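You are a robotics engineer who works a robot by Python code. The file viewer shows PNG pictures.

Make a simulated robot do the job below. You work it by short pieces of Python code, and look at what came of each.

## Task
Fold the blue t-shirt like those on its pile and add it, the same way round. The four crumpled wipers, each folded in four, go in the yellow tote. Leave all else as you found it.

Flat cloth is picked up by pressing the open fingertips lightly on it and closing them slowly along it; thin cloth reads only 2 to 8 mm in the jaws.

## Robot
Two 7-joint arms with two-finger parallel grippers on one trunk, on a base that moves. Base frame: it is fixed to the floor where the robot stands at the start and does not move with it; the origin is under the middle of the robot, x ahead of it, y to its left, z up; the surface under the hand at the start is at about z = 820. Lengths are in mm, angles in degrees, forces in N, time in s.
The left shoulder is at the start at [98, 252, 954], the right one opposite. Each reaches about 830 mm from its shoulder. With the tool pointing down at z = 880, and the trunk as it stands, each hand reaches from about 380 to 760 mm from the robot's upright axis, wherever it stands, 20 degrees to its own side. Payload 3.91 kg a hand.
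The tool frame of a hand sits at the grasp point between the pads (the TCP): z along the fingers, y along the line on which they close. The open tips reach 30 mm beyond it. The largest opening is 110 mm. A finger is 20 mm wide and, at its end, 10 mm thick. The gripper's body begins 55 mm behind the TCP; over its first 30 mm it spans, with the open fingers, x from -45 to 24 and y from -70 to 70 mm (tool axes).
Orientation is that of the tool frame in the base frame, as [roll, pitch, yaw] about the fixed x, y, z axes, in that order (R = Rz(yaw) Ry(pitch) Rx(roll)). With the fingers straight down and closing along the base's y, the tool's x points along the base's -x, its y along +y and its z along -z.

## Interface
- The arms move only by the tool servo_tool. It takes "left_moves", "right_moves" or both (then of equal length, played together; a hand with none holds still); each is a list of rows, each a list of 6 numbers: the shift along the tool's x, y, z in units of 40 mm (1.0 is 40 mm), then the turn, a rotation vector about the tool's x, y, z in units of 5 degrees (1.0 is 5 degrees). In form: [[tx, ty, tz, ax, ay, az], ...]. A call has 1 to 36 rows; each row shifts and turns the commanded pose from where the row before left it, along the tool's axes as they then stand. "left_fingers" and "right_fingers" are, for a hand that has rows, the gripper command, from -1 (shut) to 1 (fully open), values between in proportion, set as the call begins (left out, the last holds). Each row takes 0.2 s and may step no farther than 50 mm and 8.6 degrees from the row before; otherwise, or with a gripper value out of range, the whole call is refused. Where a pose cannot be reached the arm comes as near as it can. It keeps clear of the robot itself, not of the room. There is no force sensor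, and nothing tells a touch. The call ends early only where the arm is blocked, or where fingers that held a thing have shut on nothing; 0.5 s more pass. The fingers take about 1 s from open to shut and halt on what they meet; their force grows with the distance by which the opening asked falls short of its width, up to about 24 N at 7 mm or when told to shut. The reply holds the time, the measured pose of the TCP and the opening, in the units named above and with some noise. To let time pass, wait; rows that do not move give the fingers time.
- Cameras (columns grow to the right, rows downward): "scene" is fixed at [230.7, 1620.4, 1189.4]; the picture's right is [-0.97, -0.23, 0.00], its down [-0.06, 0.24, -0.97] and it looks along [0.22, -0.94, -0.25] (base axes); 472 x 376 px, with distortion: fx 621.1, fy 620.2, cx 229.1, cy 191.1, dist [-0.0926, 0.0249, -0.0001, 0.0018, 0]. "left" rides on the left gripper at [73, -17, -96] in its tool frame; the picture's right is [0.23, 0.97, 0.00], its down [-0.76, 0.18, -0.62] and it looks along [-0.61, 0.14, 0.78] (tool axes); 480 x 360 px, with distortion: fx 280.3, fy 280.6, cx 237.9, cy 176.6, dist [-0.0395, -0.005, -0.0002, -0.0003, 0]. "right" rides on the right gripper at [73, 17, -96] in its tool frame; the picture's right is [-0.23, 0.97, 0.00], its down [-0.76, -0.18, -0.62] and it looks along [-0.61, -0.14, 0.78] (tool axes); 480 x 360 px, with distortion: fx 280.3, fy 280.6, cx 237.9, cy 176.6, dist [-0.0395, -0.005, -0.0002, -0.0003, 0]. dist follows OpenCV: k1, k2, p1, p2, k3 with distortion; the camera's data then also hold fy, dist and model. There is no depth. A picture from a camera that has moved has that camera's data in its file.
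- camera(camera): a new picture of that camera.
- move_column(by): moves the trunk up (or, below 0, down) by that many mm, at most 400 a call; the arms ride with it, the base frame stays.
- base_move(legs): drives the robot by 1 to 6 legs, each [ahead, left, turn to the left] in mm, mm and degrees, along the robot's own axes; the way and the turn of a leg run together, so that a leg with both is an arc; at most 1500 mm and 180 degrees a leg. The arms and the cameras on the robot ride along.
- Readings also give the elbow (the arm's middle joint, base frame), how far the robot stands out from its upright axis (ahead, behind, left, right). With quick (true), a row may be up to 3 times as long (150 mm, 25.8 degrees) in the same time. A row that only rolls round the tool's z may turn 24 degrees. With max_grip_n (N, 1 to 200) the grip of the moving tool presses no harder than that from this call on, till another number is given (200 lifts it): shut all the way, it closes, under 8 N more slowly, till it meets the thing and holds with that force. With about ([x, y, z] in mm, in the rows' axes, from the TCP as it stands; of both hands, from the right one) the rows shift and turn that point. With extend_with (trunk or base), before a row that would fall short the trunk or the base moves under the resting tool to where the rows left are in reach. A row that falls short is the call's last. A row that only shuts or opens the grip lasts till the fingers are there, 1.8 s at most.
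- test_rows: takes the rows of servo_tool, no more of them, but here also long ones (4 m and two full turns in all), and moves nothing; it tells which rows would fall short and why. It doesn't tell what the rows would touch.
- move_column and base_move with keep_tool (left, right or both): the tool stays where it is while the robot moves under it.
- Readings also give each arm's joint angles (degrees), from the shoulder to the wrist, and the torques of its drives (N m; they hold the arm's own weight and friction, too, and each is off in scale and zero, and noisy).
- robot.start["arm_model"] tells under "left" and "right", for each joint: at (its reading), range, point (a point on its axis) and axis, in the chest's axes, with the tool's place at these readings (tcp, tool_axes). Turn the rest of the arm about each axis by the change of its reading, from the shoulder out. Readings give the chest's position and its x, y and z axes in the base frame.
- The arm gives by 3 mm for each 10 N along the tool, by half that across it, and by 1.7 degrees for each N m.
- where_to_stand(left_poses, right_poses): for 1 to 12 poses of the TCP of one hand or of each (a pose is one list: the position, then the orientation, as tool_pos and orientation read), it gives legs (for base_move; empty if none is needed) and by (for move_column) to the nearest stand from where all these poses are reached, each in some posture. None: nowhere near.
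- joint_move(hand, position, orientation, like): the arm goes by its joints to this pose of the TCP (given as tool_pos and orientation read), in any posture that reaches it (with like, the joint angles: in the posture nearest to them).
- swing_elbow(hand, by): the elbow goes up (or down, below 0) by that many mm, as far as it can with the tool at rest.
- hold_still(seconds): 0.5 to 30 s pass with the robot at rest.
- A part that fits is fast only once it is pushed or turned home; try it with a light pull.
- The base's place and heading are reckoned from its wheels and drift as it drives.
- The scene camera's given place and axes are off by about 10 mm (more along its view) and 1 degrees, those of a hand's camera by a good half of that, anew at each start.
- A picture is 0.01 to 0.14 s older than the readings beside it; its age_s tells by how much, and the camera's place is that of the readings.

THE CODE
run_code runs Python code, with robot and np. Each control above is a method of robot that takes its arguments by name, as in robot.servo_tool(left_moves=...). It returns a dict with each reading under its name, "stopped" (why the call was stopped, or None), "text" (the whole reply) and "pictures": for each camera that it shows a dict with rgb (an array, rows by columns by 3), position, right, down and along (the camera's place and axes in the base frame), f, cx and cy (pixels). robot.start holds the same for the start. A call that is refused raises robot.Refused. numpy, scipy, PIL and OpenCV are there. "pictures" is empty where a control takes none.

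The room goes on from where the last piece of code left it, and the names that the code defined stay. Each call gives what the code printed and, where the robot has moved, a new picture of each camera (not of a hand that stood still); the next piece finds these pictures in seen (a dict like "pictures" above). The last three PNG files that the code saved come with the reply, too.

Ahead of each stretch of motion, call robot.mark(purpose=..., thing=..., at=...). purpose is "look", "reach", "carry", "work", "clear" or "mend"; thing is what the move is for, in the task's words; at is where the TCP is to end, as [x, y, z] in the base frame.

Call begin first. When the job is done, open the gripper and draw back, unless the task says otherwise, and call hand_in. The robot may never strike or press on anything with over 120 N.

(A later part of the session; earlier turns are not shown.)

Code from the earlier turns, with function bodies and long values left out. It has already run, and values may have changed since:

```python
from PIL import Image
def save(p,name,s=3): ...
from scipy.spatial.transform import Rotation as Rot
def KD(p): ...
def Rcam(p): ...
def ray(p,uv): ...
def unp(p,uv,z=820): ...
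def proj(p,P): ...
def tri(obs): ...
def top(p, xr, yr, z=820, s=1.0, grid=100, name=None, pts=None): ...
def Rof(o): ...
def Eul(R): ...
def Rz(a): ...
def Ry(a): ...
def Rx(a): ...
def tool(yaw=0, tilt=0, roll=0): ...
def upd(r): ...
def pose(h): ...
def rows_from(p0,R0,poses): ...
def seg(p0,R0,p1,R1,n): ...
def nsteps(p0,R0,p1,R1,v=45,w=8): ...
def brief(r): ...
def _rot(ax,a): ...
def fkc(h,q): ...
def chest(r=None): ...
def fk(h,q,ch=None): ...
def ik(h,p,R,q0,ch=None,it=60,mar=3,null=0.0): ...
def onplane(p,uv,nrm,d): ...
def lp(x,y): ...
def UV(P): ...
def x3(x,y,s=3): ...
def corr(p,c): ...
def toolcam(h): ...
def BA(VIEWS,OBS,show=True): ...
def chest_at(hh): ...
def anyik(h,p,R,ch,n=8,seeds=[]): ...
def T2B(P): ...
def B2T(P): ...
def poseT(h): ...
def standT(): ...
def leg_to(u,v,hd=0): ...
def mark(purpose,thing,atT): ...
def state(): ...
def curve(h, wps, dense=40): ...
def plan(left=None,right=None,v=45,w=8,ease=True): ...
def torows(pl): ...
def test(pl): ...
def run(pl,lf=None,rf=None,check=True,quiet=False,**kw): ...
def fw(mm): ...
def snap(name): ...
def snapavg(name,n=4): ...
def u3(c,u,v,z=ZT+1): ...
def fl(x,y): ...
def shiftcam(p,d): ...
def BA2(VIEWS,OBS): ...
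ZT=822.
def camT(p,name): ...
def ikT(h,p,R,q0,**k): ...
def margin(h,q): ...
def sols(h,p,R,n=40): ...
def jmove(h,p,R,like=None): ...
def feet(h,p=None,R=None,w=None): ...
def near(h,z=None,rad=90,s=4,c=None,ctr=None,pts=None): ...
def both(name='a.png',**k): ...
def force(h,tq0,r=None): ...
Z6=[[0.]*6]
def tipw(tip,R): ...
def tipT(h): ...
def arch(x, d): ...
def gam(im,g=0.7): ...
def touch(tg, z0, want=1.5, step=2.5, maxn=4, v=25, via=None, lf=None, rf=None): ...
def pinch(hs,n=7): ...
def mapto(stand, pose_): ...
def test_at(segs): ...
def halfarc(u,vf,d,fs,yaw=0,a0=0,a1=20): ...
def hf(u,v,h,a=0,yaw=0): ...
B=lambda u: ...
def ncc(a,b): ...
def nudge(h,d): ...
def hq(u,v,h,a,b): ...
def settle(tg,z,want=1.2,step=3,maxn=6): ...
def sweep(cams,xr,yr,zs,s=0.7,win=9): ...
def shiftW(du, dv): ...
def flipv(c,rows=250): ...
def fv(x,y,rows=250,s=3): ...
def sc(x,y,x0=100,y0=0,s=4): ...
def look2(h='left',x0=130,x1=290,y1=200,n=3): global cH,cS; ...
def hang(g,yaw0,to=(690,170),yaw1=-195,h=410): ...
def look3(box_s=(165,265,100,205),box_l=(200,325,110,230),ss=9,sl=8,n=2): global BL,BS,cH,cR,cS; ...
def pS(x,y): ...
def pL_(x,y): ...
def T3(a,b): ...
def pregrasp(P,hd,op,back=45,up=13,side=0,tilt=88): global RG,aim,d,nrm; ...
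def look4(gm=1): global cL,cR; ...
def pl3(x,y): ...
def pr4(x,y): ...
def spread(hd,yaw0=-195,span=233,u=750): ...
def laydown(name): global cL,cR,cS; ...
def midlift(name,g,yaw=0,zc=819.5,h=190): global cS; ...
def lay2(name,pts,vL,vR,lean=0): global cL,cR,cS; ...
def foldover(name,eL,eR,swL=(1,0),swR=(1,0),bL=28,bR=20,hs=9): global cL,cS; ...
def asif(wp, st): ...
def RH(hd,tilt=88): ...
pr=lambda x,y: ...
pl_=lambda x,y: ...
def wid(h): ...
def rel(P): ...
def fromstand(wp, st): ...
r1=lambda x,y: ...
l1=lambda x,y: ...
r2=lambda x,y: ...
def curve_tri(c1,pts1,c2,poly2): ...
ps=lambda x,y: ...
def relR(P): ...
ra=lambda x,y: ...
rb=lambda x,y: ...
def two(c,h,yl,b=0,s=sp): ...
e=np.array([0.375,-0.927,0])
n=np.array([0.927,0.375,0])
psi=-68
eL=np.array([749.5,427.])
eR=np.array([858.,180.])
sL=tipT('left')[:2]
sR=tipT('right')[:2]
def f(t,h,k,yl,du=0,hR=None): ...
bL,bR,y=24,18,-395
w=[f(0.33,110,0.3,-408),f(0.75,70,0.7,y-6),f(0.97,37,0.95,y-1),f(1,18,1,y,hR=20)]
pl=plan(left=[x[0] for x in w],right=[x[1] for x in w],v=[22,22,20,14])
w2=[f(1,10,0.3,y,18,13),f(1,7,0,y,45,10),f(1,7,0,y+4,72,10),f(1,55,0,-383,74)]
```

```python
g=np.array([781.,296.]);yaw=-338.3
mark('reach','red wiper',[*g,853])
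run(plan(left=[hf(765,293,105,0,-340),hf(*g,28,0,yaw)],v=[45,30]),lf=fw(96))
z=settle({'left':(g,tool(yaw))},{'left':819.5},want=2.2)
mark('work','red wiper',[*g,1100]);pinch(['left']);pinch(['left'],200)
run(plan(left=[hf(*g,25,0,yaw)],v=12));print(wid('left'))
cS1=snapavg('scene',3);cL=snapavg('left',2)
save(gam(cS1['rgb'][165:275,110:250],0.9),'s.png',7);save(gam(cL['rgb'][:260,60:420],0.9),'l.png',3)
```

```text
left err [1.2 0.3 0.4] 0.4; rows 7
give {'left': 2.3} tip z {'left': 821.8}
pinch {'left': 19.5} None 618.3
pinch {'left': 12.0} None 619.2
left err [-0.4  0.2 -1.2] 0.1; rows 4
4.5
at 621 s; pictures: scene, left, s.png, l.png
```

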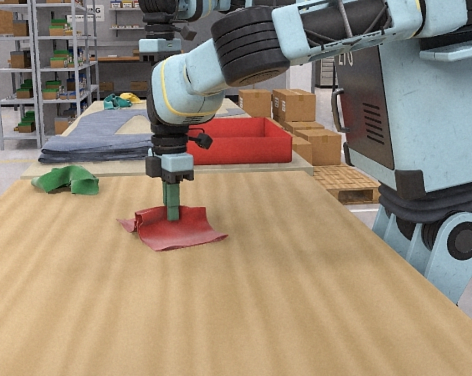

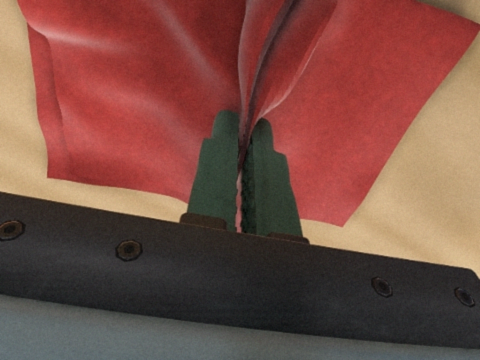

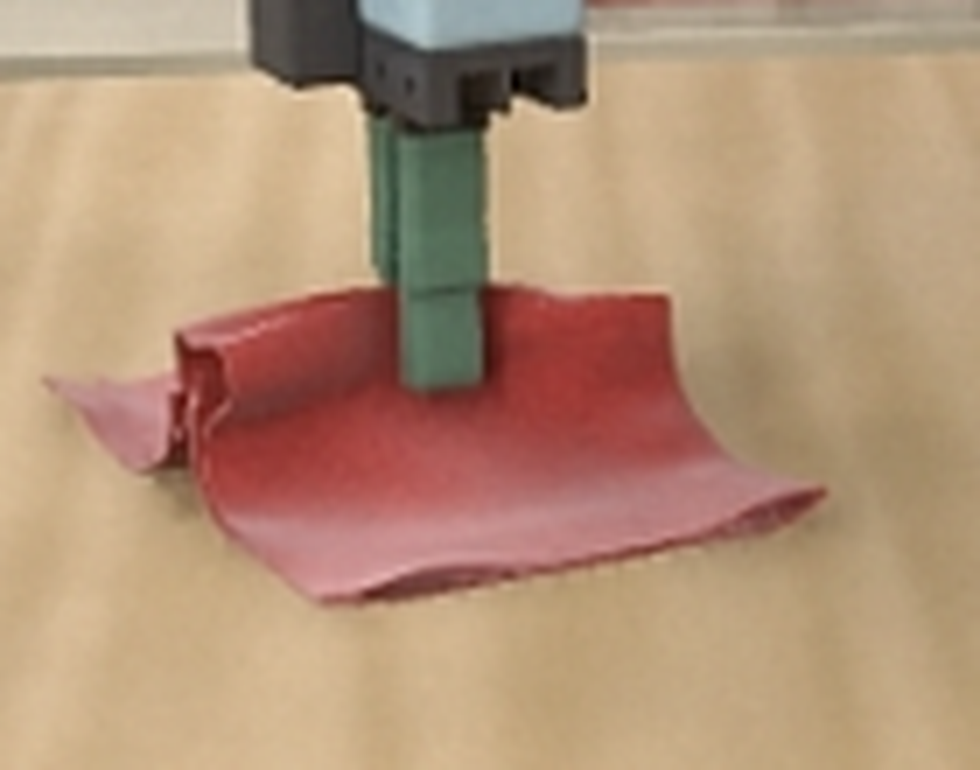

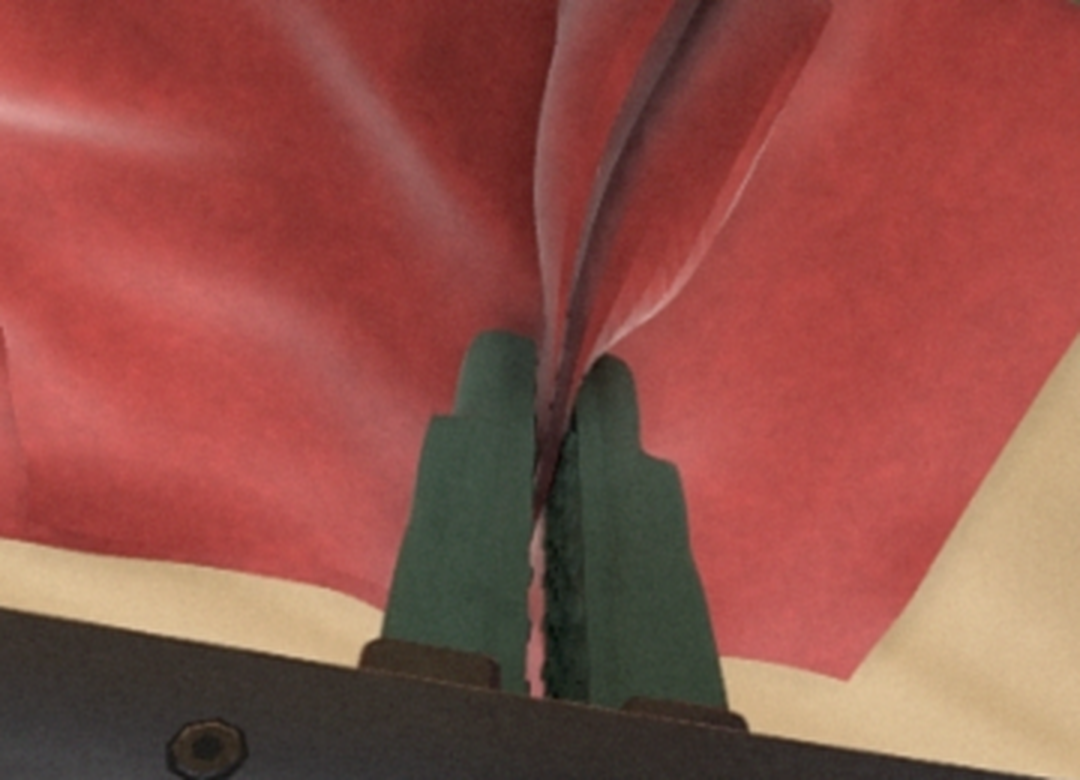

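```python
cS1=snapavg('scene',12)
c=cS1['rgb'][198:245,122:182].astype(float)
save(np.clip((c-20)*1.35,0,255).astype('u1'),'s.png',17)
cL=snapavg('left',4)
Image.fromarray(gam(top(cL,(640,920),(130,460),z=ZT+3,s=3,grid=50),0.8)).save('a.png')
```

```text
at 621 s; pictures: s.png, a.png
```

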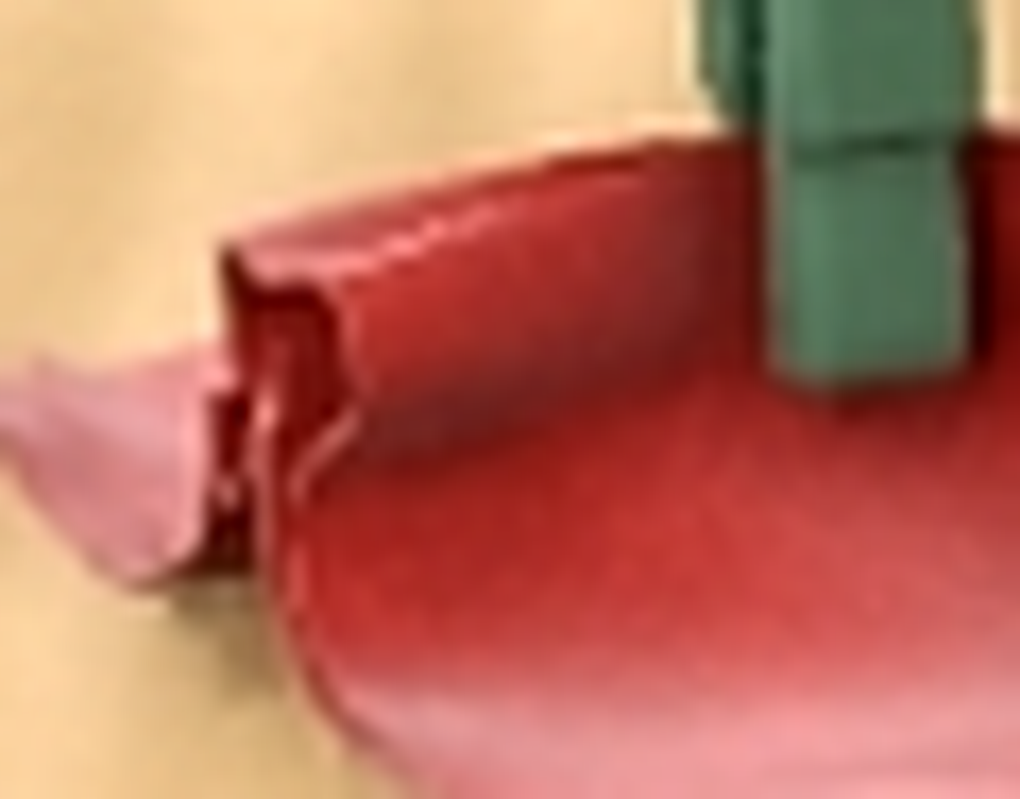

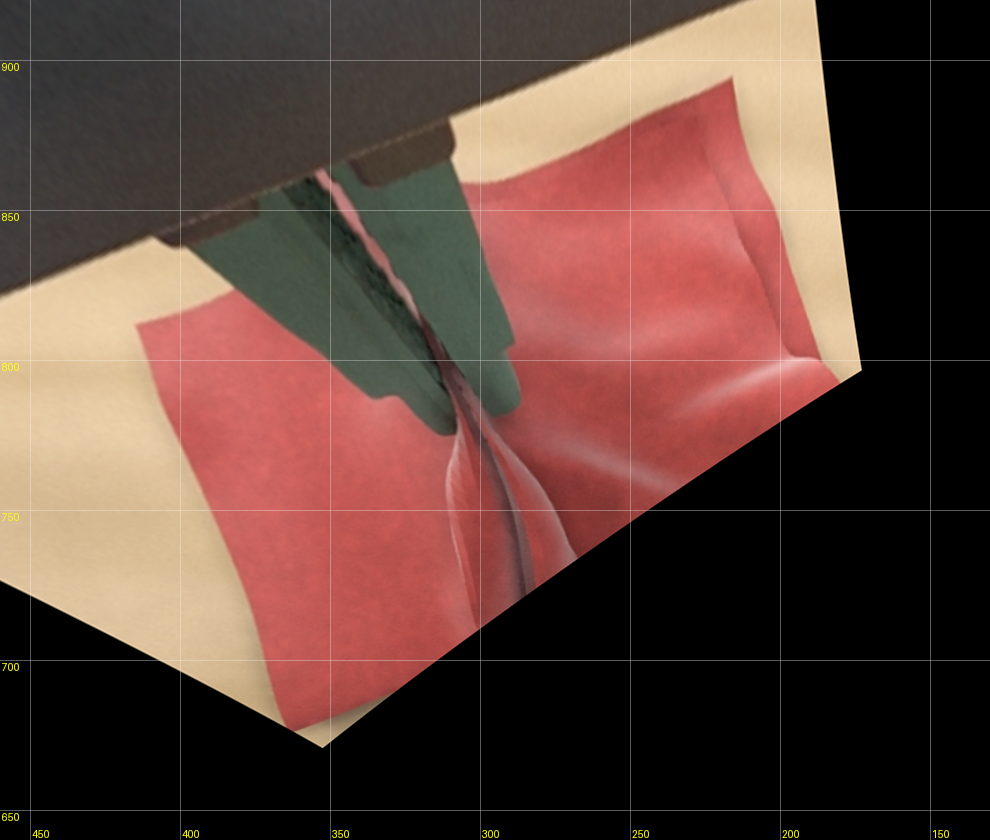

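```python
mark('carry','red wiper',[*g,1100])
run(plan(left=[hf(*g,130,0,yaw),hf(*g,250,0,yaw)],v=[20,28]));state()
cS=snapavg('scene',2);cL=snapavg('left',1)
save(gam(cS['rgb'][60:230,100:240],0.9),'s.png',5)
```

```text
left err [ 0.7  0.5 -0.4] 0.6; rows 11
t 623.2 stopped None stand [330.9 277.3   0.7] chest z 1250.0
  left [ 781.7  296.5 1101.6] zdir [-0.01 -0.   -1.  ] ydir [-0.37  0.93  0.  ] w 4.5 q [110, 14, -93, 89, -81, 89, -84] elb [ 671.  584. 1293.]
  right [ 789.4   20.2 1086.9] zdir [-0.  0. -1.] ydir [ 0.5   0.86 -0.  ] w 15.9 q [115, 50, -103, 105, -82, 86, -96] elb [ 584. -210. 1295.]
at 624 s; pictures: scene, left, s.png
```

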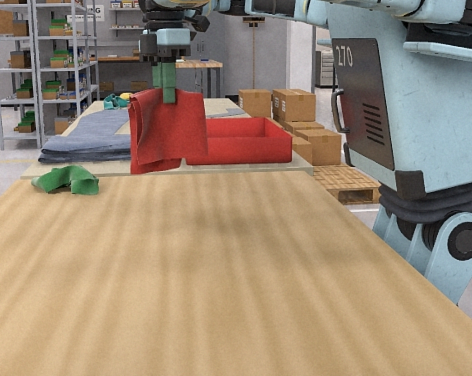

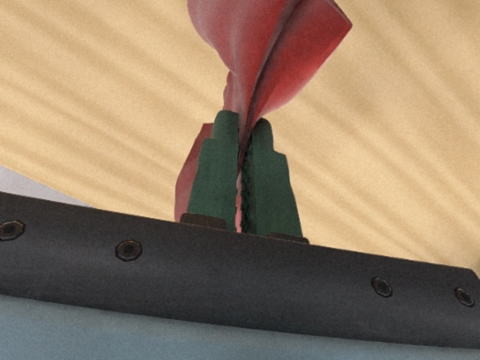

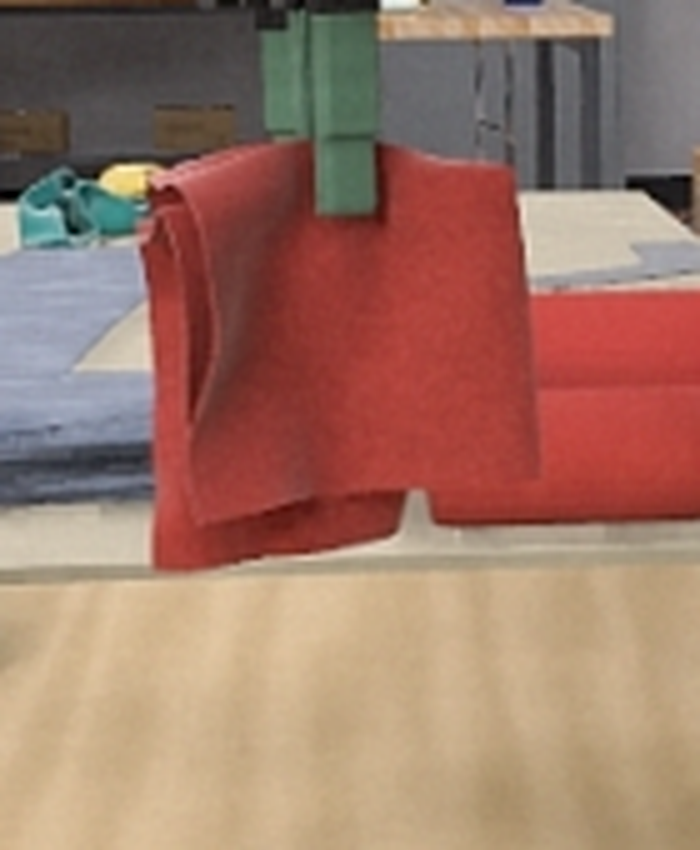

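```python
def tpath(U,yaw,dv=0): return [hf(U,1275+dv,215,-18,yaw),hf(U,1250+dv,143,-24,yaw),hf(U,1178+dv,92,-24,yaw),hf(U,1112+dv,55,-14,yaw),hf(U,1078+dv,31,-5,yaw),hf(U,1045+dv,22,0,yaw)]
for st in [(300,900,-25),(300,940,-25),(290,960,-25),(300,940,-15),(300,980,-25)]:
    pl=plan(left=[asif(w,st) for w in [hf(900,1100,250,-5,-355)]+tpath(1005,-360)],v=40,w=8.4)
    print(st,len(pl['left']),test(pl)[:260])
```

```text
(300, 900, -25) 25 every row is in reach
(300, 940, -25) 24 every row is in reach
(290, 960, -25) 24 every row is in reach
(300, 940, -15) 22 left hand would fall short: row 18, 19, 20, 21 (row 18: the arm is stretched; short by 8.0 mm and 0.0 degrees; the last pose is in reach with the trunk moved by -100.0 mm; with extend_with the robot looks for a place from which the rows are in reach)
(300, 980, -25) 23 every row is in reach
at 624 s; pictures: scene
```

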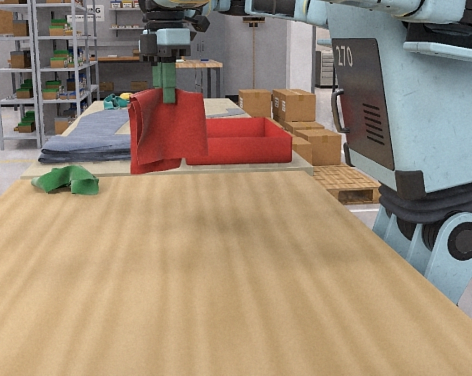

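```python
mark('carry','red wiper',[1005,1075,883])
upd(robot.base_move(legs=[leg_to(292,915,-25)]));state()
cS=snapavg('scene',2);print('tip pred',proj(cS,tipT('left')).round(1),wid('left'))
if wid('left')>3.2:
    pl=plan(left=[hf(880,1020,250,-4,-361),hf(985,1255,225,-12,-360)],v=[42,35])
    if run(pl):
        state();cL=snapavg('left',3)
        pts=[(903,1005,902),(1113,1005,902),(903,1393,902),(1113,1393,902)]
        Image.fromarray(np.hstack([top(cL,(860,1160),(980,1440),z=ZT+80,s=1.8,grid=50,pts=pts),top(cL,(860,1160),(980,1440),z=ZT+8,s=1.8,grid=50)])).save('a.png')
```

```text
t 630.0 stopped None stand [289.4 905.  -24.1] chest z 1249.9
  left [ 710.1  735.4 1100.8] zdir [-0.01  0.   -1.  ] ydir [0.05 1.   0.  ] w 4.5 q [110, 14, -93, 89, -81, 89, -84] elb [ 729. 1044. 1293.]
  right [ 600.5  481.3 1086.8] zdir [-0.  0. -1.] ydir [ 0.82  0.57 -0.  ] w 15.9 q [115, 50, -103, 105, -82, 86, -96] elb [ 318.  359. 1295.]
tip pred [[233.5 137.8]] 4.5
left err [0.  1.  0.3] 0.2; rows 17
t 635.2 stopped None stand [289.5 905.3 -24.1] chest z 1249.6
  left [ 985.  1249.7 1076.6] zdir [-0.    0.21 -0.98] ydir [-0.    0.98  0.21] w 4.5 q [109, 61, -100, 62, -96, 94, -156] elb [ 692. 1308. 1265.]
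  right [ 600.6  482.2 1087.2] zdir [-0. -0. -1.] ydir [ 0.82  0.57 -0.  ] w 15.9 q [115, 50, -103, 105, -82, 86, -96] elb [ 318.  359. 1295.]
at 637 s; pictures: scene, right, left, a.png
```

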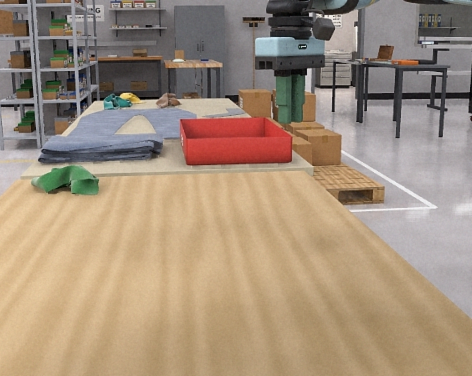

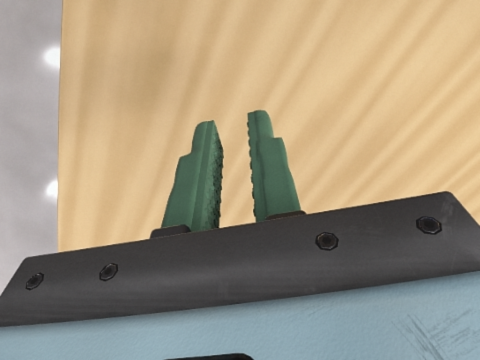

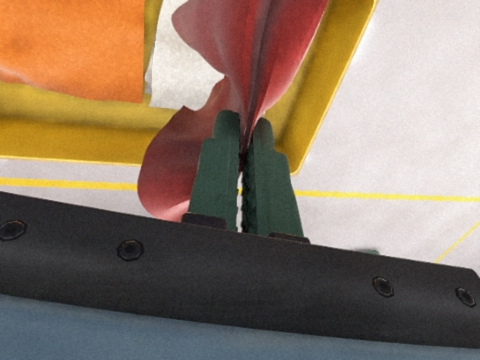

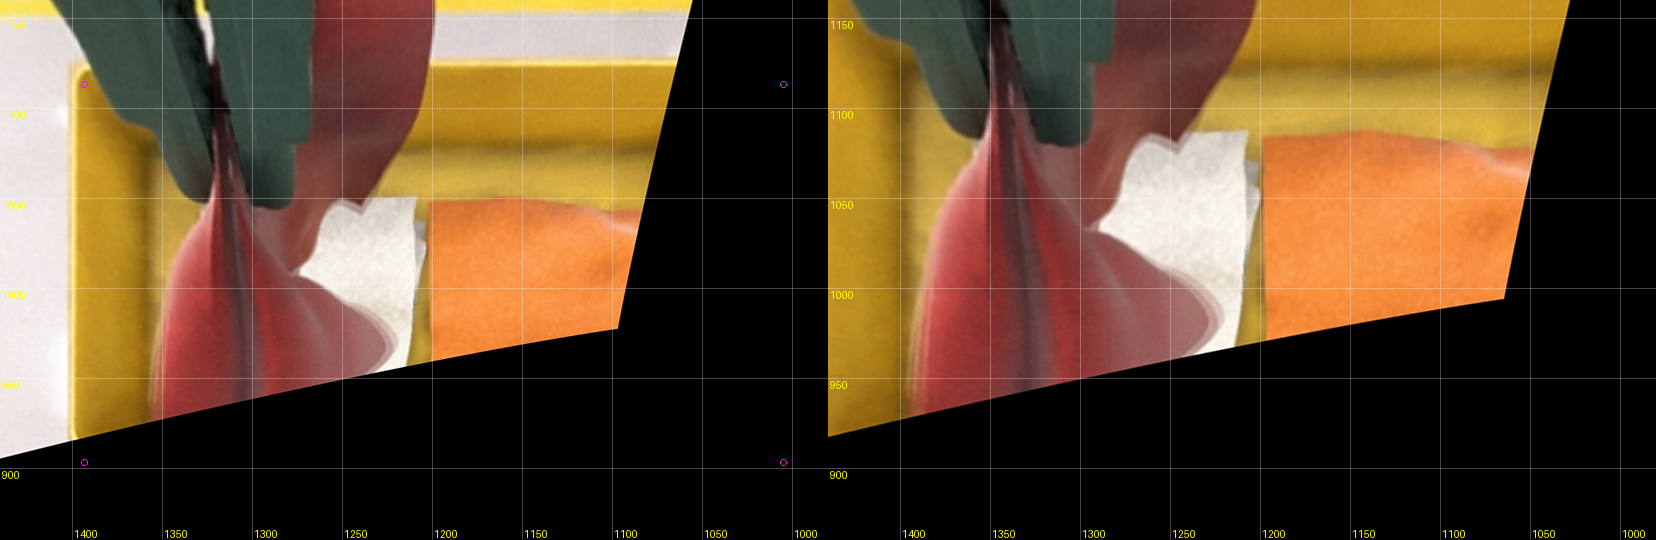

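```python
U=1012
w=[hf(1005,1275,190,-20,-360),hf(U,1255,140,-24,-360),hf(U,1183,92,-24,-360),hf(U,1117,55,-14,-360),hf(U,1083,31,-5,-360)]
mark('carry','red wiper',w[-1][0])
if run(plan(left=w,v=[25,22,20,18,14])):
    state();cL=snapavg('left',2);save(cL['rgb'],'l.png',2)
```

```text
left err [-0.9 -1.  -0.3] 0.2; rows 17
t 641.1 stopped None stand [289.5 905.3 -24.1] chest z 1249.7
  left [1011.1 1079.4  882.6] zdir [ 0.    0.08 -1.  ] ydir [0.   1.   0.08] w 4.5 q [86, 33, -96, 34, -89, 74, -154] elb [ 733. 1159. 1167.]
  right [ 600.5  482.6 1087.3] zdir [-0. -0. -1.] ydir [ 0.82  0.57 -0.  ] w 15.9 q [115, 50, -103, 105, -82, 86, -96] elb [ 318.  359. 1295.]
at 641 s; pictures: scene, left, l.png
```

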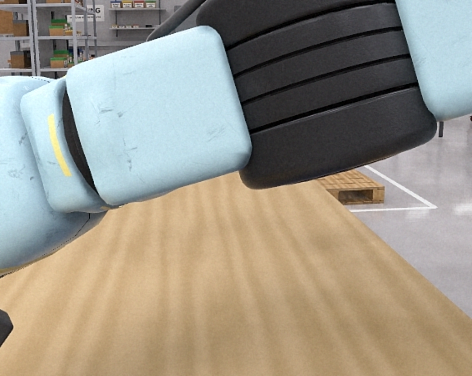

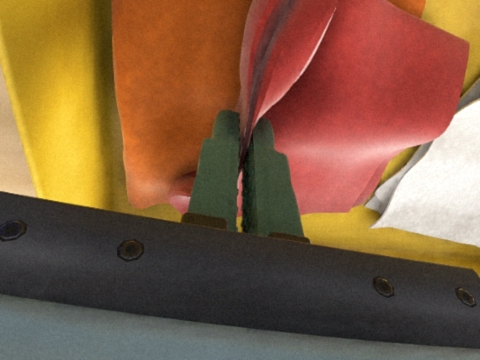

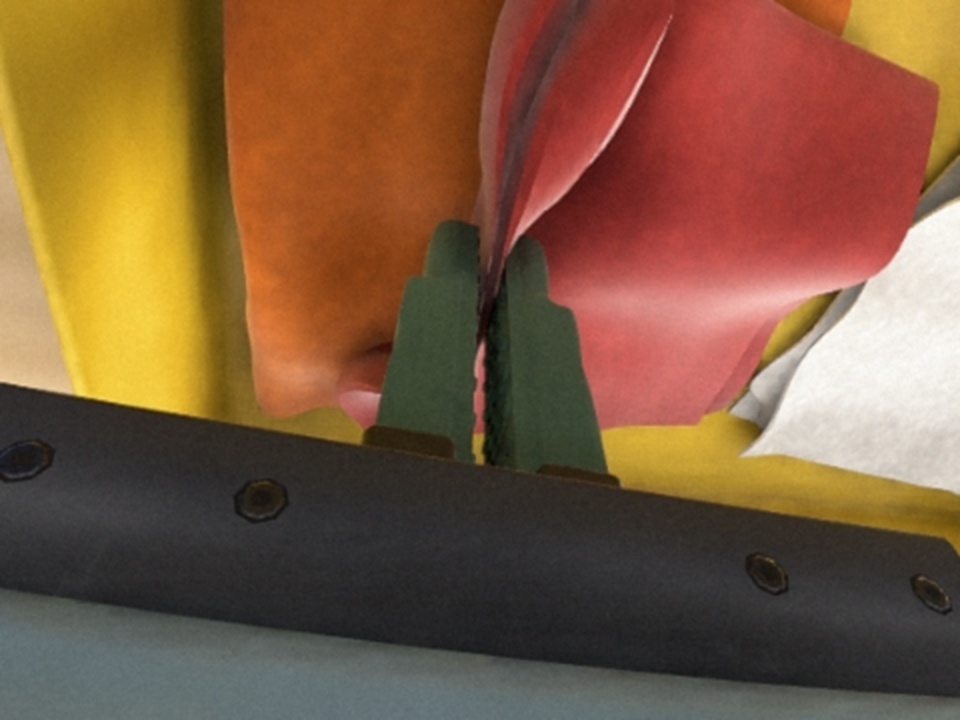

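```python
wf=unp(cL,[(98,10),(103,100),(112,190)],ZT+3);print('wall foot',wf.round(0).tolist(),'rim',unp(cL,[(3,70),(36,190)],ZT+80).round(0).tolist())
print('orange fold',unp(cL,[(113,10),(120,120),(130,200)],ZT+10).round(0).tolist(),'red ends',unp(cL,[(468,43),(440,137),(350,210)],ZT+18).round(0).tolist())
vend=max(1050,wf[:,1].mean()+40)
mark('clear','red wiper',[960,1150,1060])
upd(robot.servo_tool(left_moves=Z6,left_fingers=fw(18)))
w=[hf(U,1067,23,0,-360),hf(U,vend,21,0,-360),hf(U,vend+2,95,0,-360),hf(925,1130,215,0,-362)]
if run(plan(left=w,v=[12,12,25,40])):
    state();cL=snapavg('left',3)
    Image.fromarray(gam(top(cL,(880,1140),(990,1410),z=ZT+15,s=2.6,grid=50),1)).save('a.png')
```

```text
wall foot [[977.0, 1008.0, 825.0], [1022.0, 1009.0, 825.0], [1090.0, 1011.0, 825.0]] rim [[978.0, 1009.0, 902.0], [1019.0, 1009.0, 902.0]]
orange fold [[974.0, 1017.0, 832.0], [1029.0, 1019.0, 832.0], [1090.0, 1024.0, 832.0]] red ends [[948.0, 1184.0, 840.0], [998.0, 1206.0, 840.0], [1067.0, 1179.0, 840.0]]
left err [-0.3  0.3  0.1] 0.2; rows 11
t 644.9 stopped None stand [289.5 905.3 -24.1] chest z 1249.3
  left [ 924.7 1130.3 1067.1] zdir [-0.  0. -1.] ydir [0.03 1.   0.  ] w 17.7 q [106, 64, -95, 84, -88, 90, -138] elb [ 684. 1322. 1257.]
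  right [ 600.7  482.2 1087. ] zdir [-0.  0. -1.] ydir [ 0.82  0.57 -0.  ] w 15.9 q [115, 50, -103, 105, -82, 86, -96] elb [ 318.  359. 1295.]
at 645 s; pictures: scene, left, a.png
```

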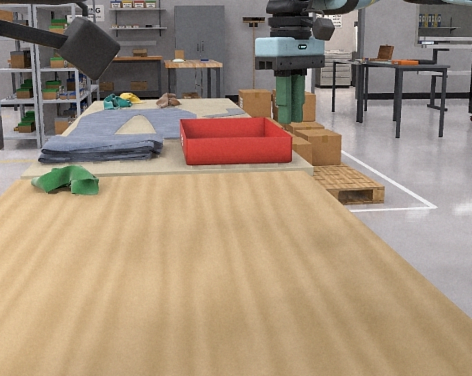

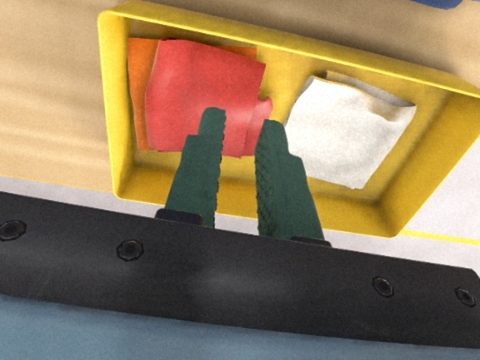

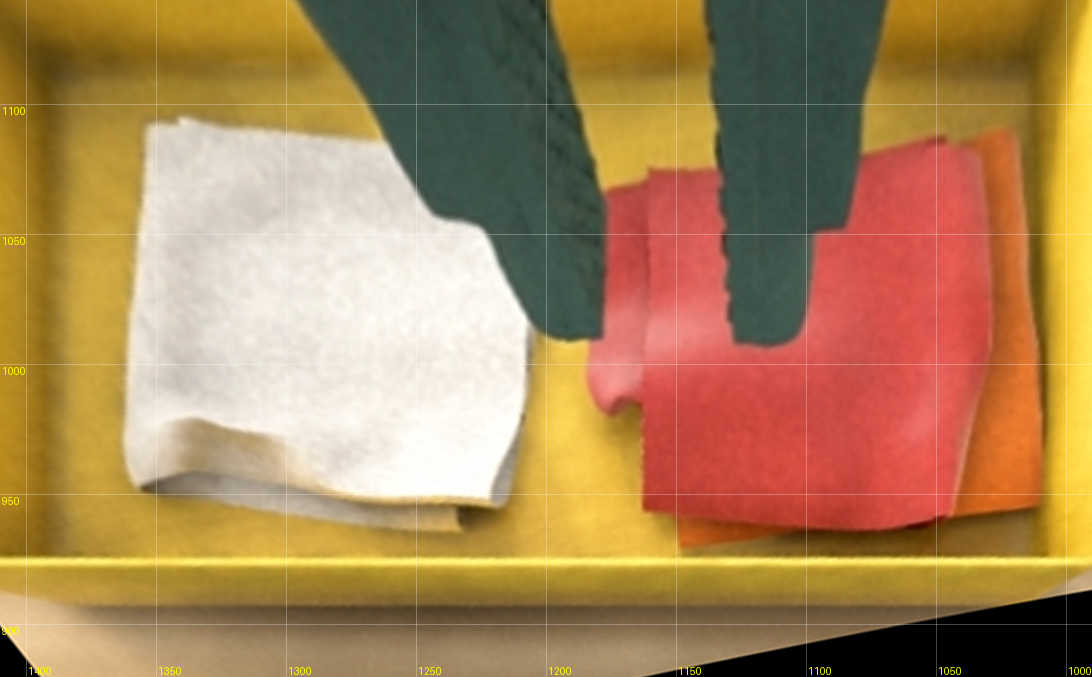

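```python
cL=snapavg('left',8)
save(gam(cL['rgb'][::-1,::-1][185:335,190:365],0.85),'l.png',7)
```

```text
at 645 s; pictures: l.png
```

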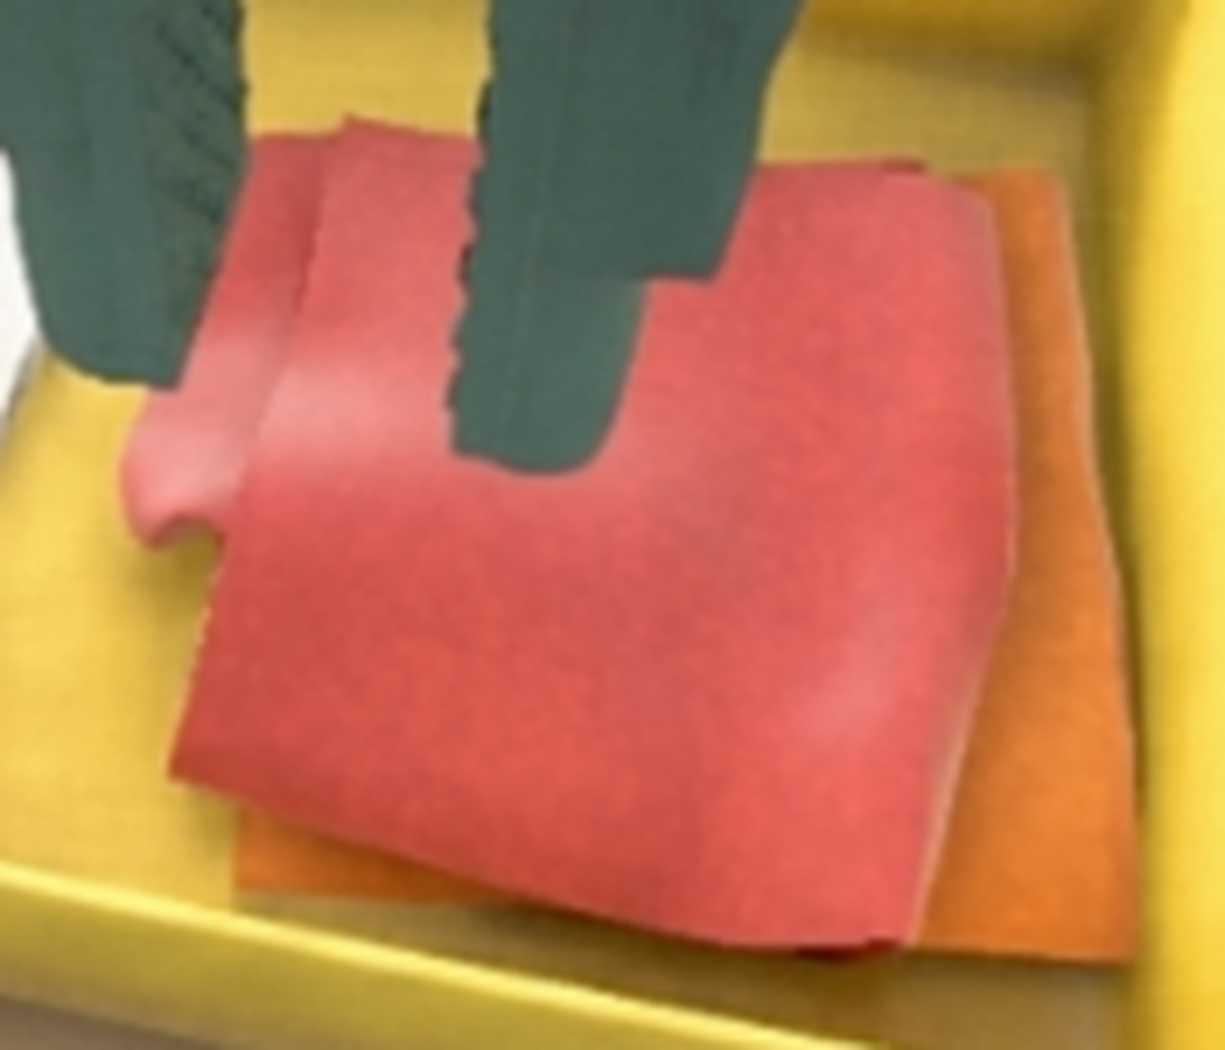

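```python
mark('look','red wiper',[1000,1250,945])
# unwind by rolling on the way
p0,R0=poseT('left');p1,R1=tipw([995,1235,ZT+100],tool(-92,30))
N=13;yaws=np.linspace(-362,-112,N+1)[1:]
rows=[[0,0,0,0,0,-(250/N)/5]]*N
print(robot.test_rows(left_moves=rows)['text'])
upd(robot.servo_tool(left_moves=rows,left_fingers=fw(70)))
pl=plan(left=[tipw([965,1195,ZT+160],tool(-100,16)),(p1,R1)],v=35)
if run(pl):
    state();cL=snapavg('left',6)
    save(gam(cL['rgb'][::-1,::-1][100:360,90:400],0.85),'l.png',4)
```

```text
every row is in reach
left err [-0.4 -0.6 -0.7] 0.1; rows 7
t 650.0 stopped None stand [289.5 905.2 -24. ] chest z 1250.4
  left [ 995.1 1249.4  947.3] zdir [-0.02 -0.5  -0.87] ydir [ 1.   -0.03  0.  ] w 70.5 q [83, 52, -86, 20, -55, 84, 73] elb [ 708. 1265. 1180.]
  right [ 600.5  482.3 1087.5] zdir [-0. -0. -1.] ydir [ 0.82  0.57 -0.  ] w 15.9 q [115, 50, -103, 104, -82, 86, -96] elb [ 317.  359. 1296.]
at 650 s; pictures: scene, left, l.png
```

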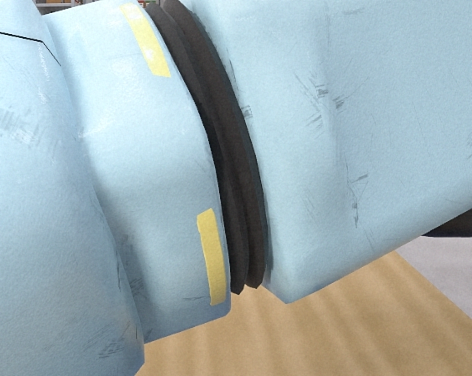

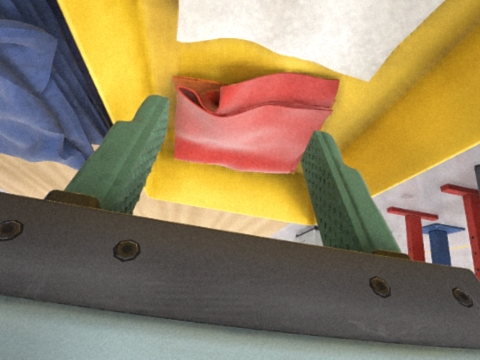

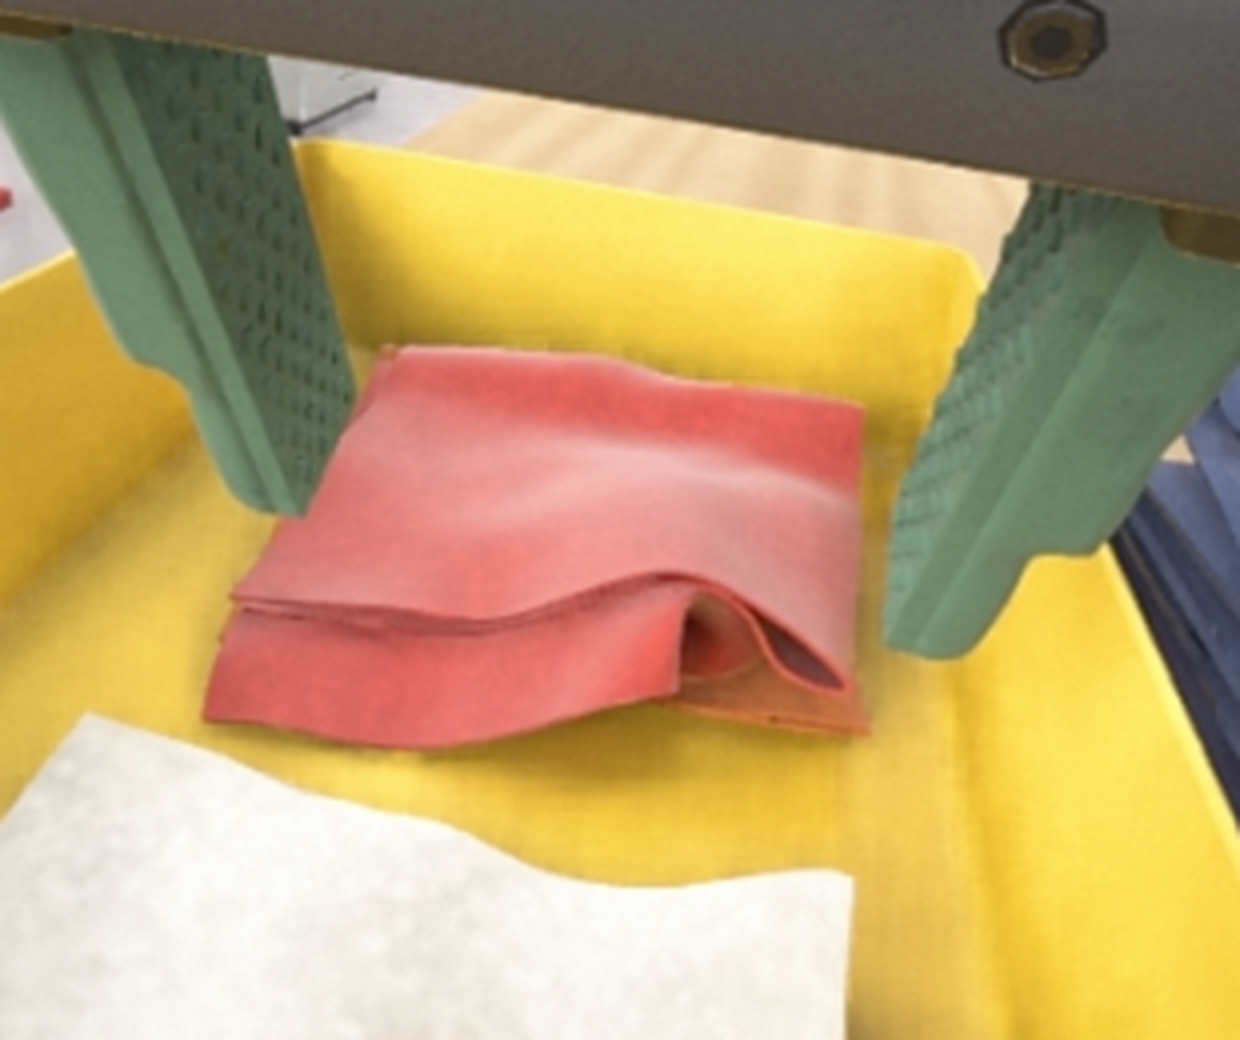

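```python
fl=lambda x,y:(479-(90+x/4-.5),359-(100+y/4-.5))
o1=np.array([851.2,1115.8,1163.1])
def cross2(o1,p1,px):
    d1=np.array(p1,float)-o1;d1/=np.linalg.norm(d1);o2=np.array(cL['position']);d2=ray(cL,px)[0]
    A=np.c_[d1,-d2];t=np.linalg.lstsq(A,o2-o1,rcond=None)[0];a=o1+d1*t[0];b=o2+d2*t[1];return ((a+b)/2).round(0),np.linalg.norm(a-b).round(1)
print('X',cross2(o1,(980,1175,837),fl(678,695)))
print('top near corner',cross2(o1,(944,1163,837),fl(848,690)))
print('top far corner',cross2(o1,(1075,1161,837),fl(233,598)))
print('top hump',cross2(o1,(1003,1162,837),fl(668,572)))
print('roll top',cross2(o1,(986,1167,837),fl(692,597)))
print('orange corner',cross2(o1,(930,1149,837),fl(868,735)))
print('edge mid',cross2(o1,(1000,1184,837),fl(600,708)))
print('far corner',unp(cL,fl(205,718),ZT+4).round(0),'white corner',unp(cL,fl(853,876),ZT+15).round(0))
```

```text
X (array([ 977., 1173.,  847.]), np.float64(2.4))
top near corner (array([ 943., 1161.,  847.]), np.float64(3.1))
top far corner (array([1077., 1161.,  837.]), np.float64(3.4))
top hump (array([ 987., 1158.,  867.]), np.float64(4.3))
roll top (array([ 977., 1163.,  863.]), np.float64(4.0))
orange corner (array([ 934., 1149.,  828.]), np.float64(2.8))
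edge mid (array([ 994., 1182.,  848.]), np.float64(2.0))
far corner [1073. 1186.  826.] white corner [ 942. 1199.  837.]
at 650 s; pictures: none, as the robot has not moved
```

```python
Rm=tool(-90,10)
gm=np.array([987.,1175.])
W_=[tipw([990,1190,ZT+62],tool(-90,16)),tipw([*gm,ZT+40],Rm),tipw([*gm,ZT+12],Rm)]
print(test(plan(left=W_+[tipw([966,1176,ZT+62],Rm),tipw([980,1178,ZT+15],Rm)],v=20)))
mark('mend','red wiper',W_[-1][0])
if run(plan(left=W_,v=[25,18,12]),lf=fw(38)):
    c0=snapavg('left',2);print(tipT('left'))
    pinch(['left'],200)
    cL=snapavg('left',2)
    save(gam(np.hstack([c0['rgb'][:240,110:390][::-1,::-1],cL['rgb'][:240,110:390][::-1,::-1]]),0.85),'l.png',3)
```

```text
every row is in reach
left err [-0.6  0.8 -0. ] 0.3; rows 8
[ 986.46149235 1175.90871788  833.93780807]
pinch {'left': 2.4} None 652.7
at 653 s; pictures: scene, left, l.png
```

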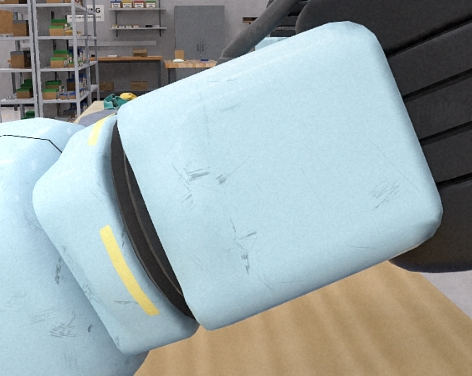

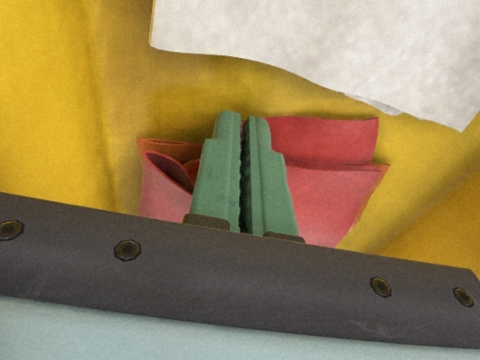

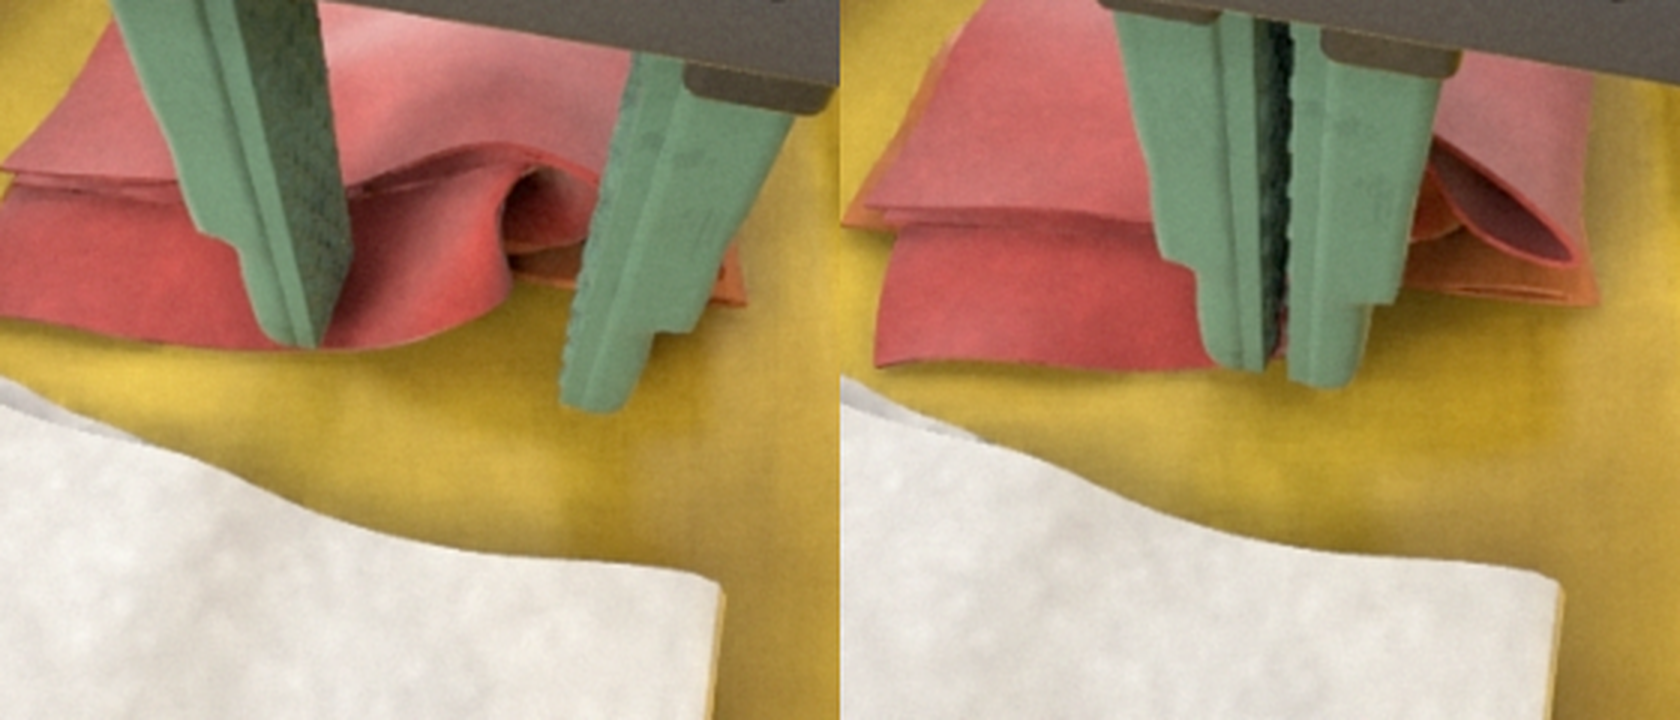

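```python
if run(plan(left=[tipw([978,1179,ZT+58],Rm)],v=14)):
    print(wid('left'));cL=snapavg('left',3)
    save(gam(cL['rgb'][:260,60:420][::-1,::-1],0.85),'l.png',4)
```

```text
left err [ 0.3  0.2 -0.2] 0.2; rows 5
2.4
at 654 s; pictures: scene, left, l.png
```

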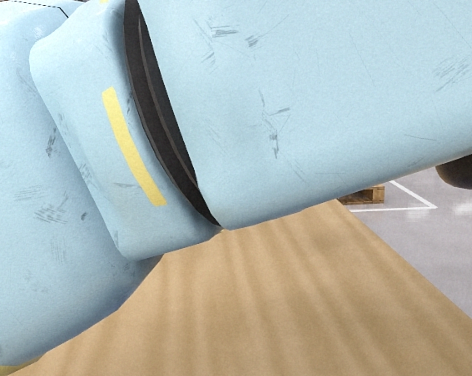

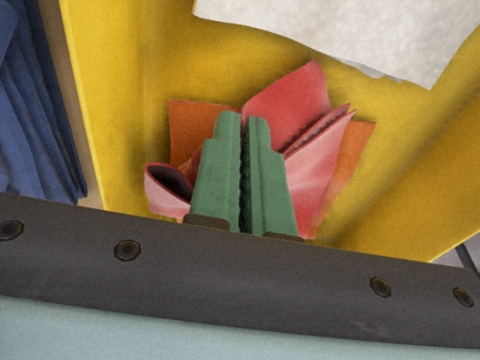

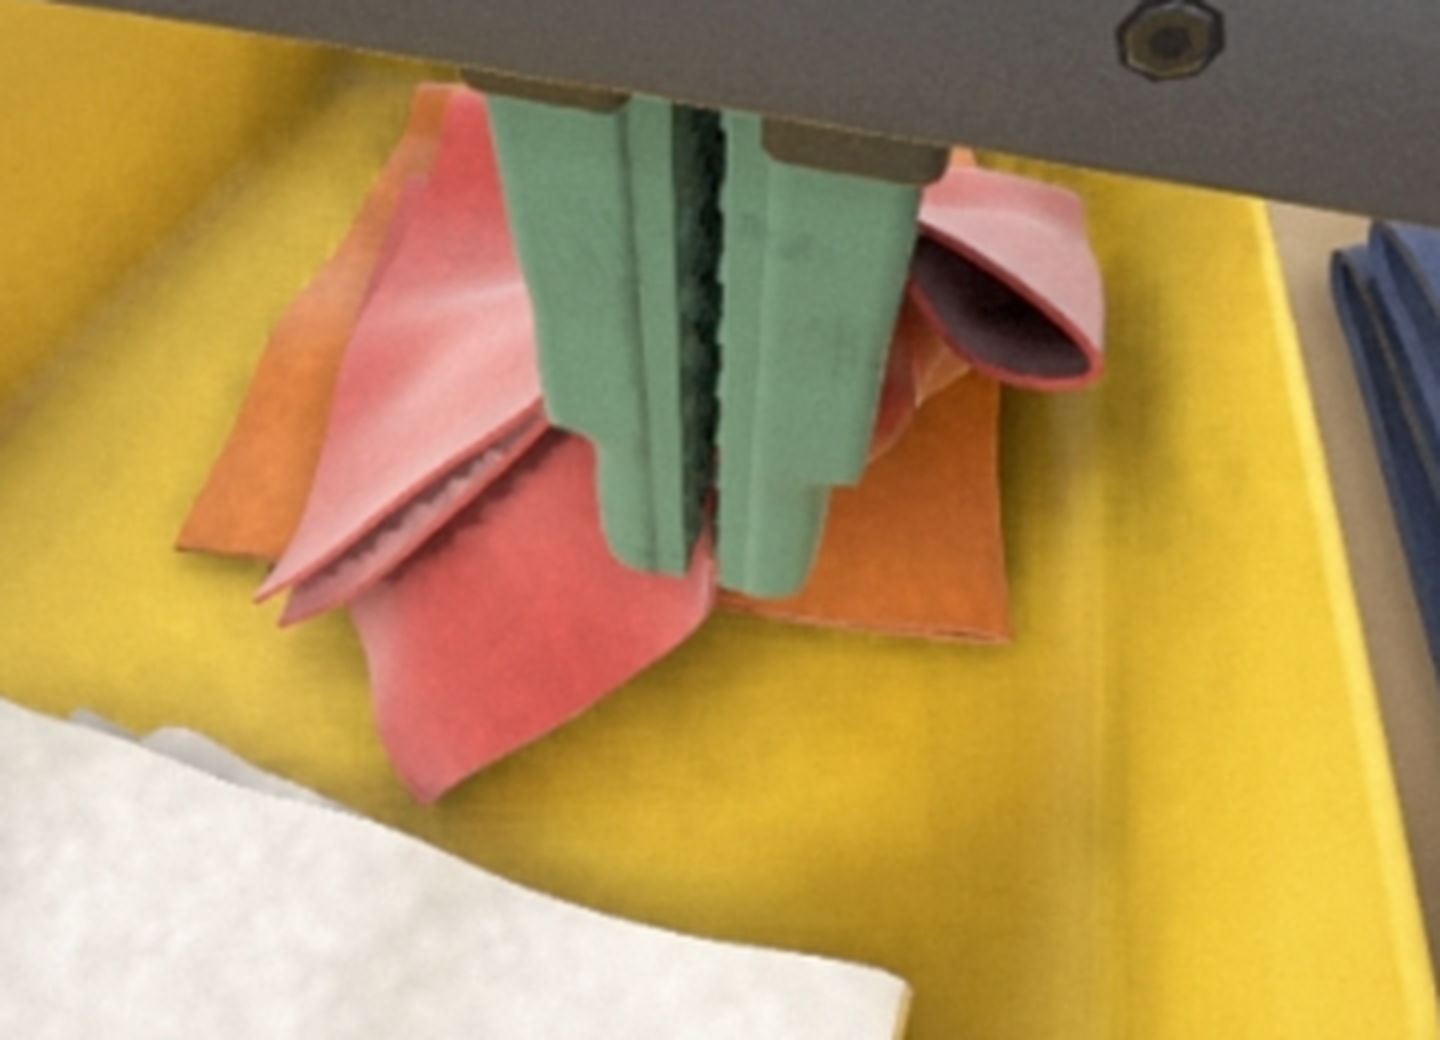

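```python
for b in (22,16,10):
    Rl=Ry(b)@tool(-100,4)
    W_=[tipw([964,1180,ZT+58],Rl),tipw([980,1176,ZT+40],Rl),tipw([1000,1172,ZT+22],Ry(b*0.6)@tool(-100,4))]
    pl=plan(left=W_,v=[14,12,12]);t=test(pl);print(b,Rl[:,2].round(2),t[:120])
    if t.strip()=='every row is in reach':
        run(pl);print(wid('left'));cL=snapavg('left',3)
        save(gam(cL['rgb'][:260,60:420][::-1,::-1],0.85),'l.png',4);break
```

```text
22 [-0.38 -0.07 -0.92] left hand would fall short: row 4, 5, 6 (row 4: the arm is stretched; short by 2.0 mm and 6.0 degrees; the last pose is 
16 [-0.29 -0.07 -0.96] left hand would fall short: row 4, 5 (row 4: the arm is stretched; short by 5.0 mm and 0.0 degrees; the last pose is in 
10 [-0.19 -0.07 -0.98] every row is in reach
left err [-3.1 -0.1  0.1] 0.4; rows 8
2.4
at 656 s; pictures: scene, left, l.png
```

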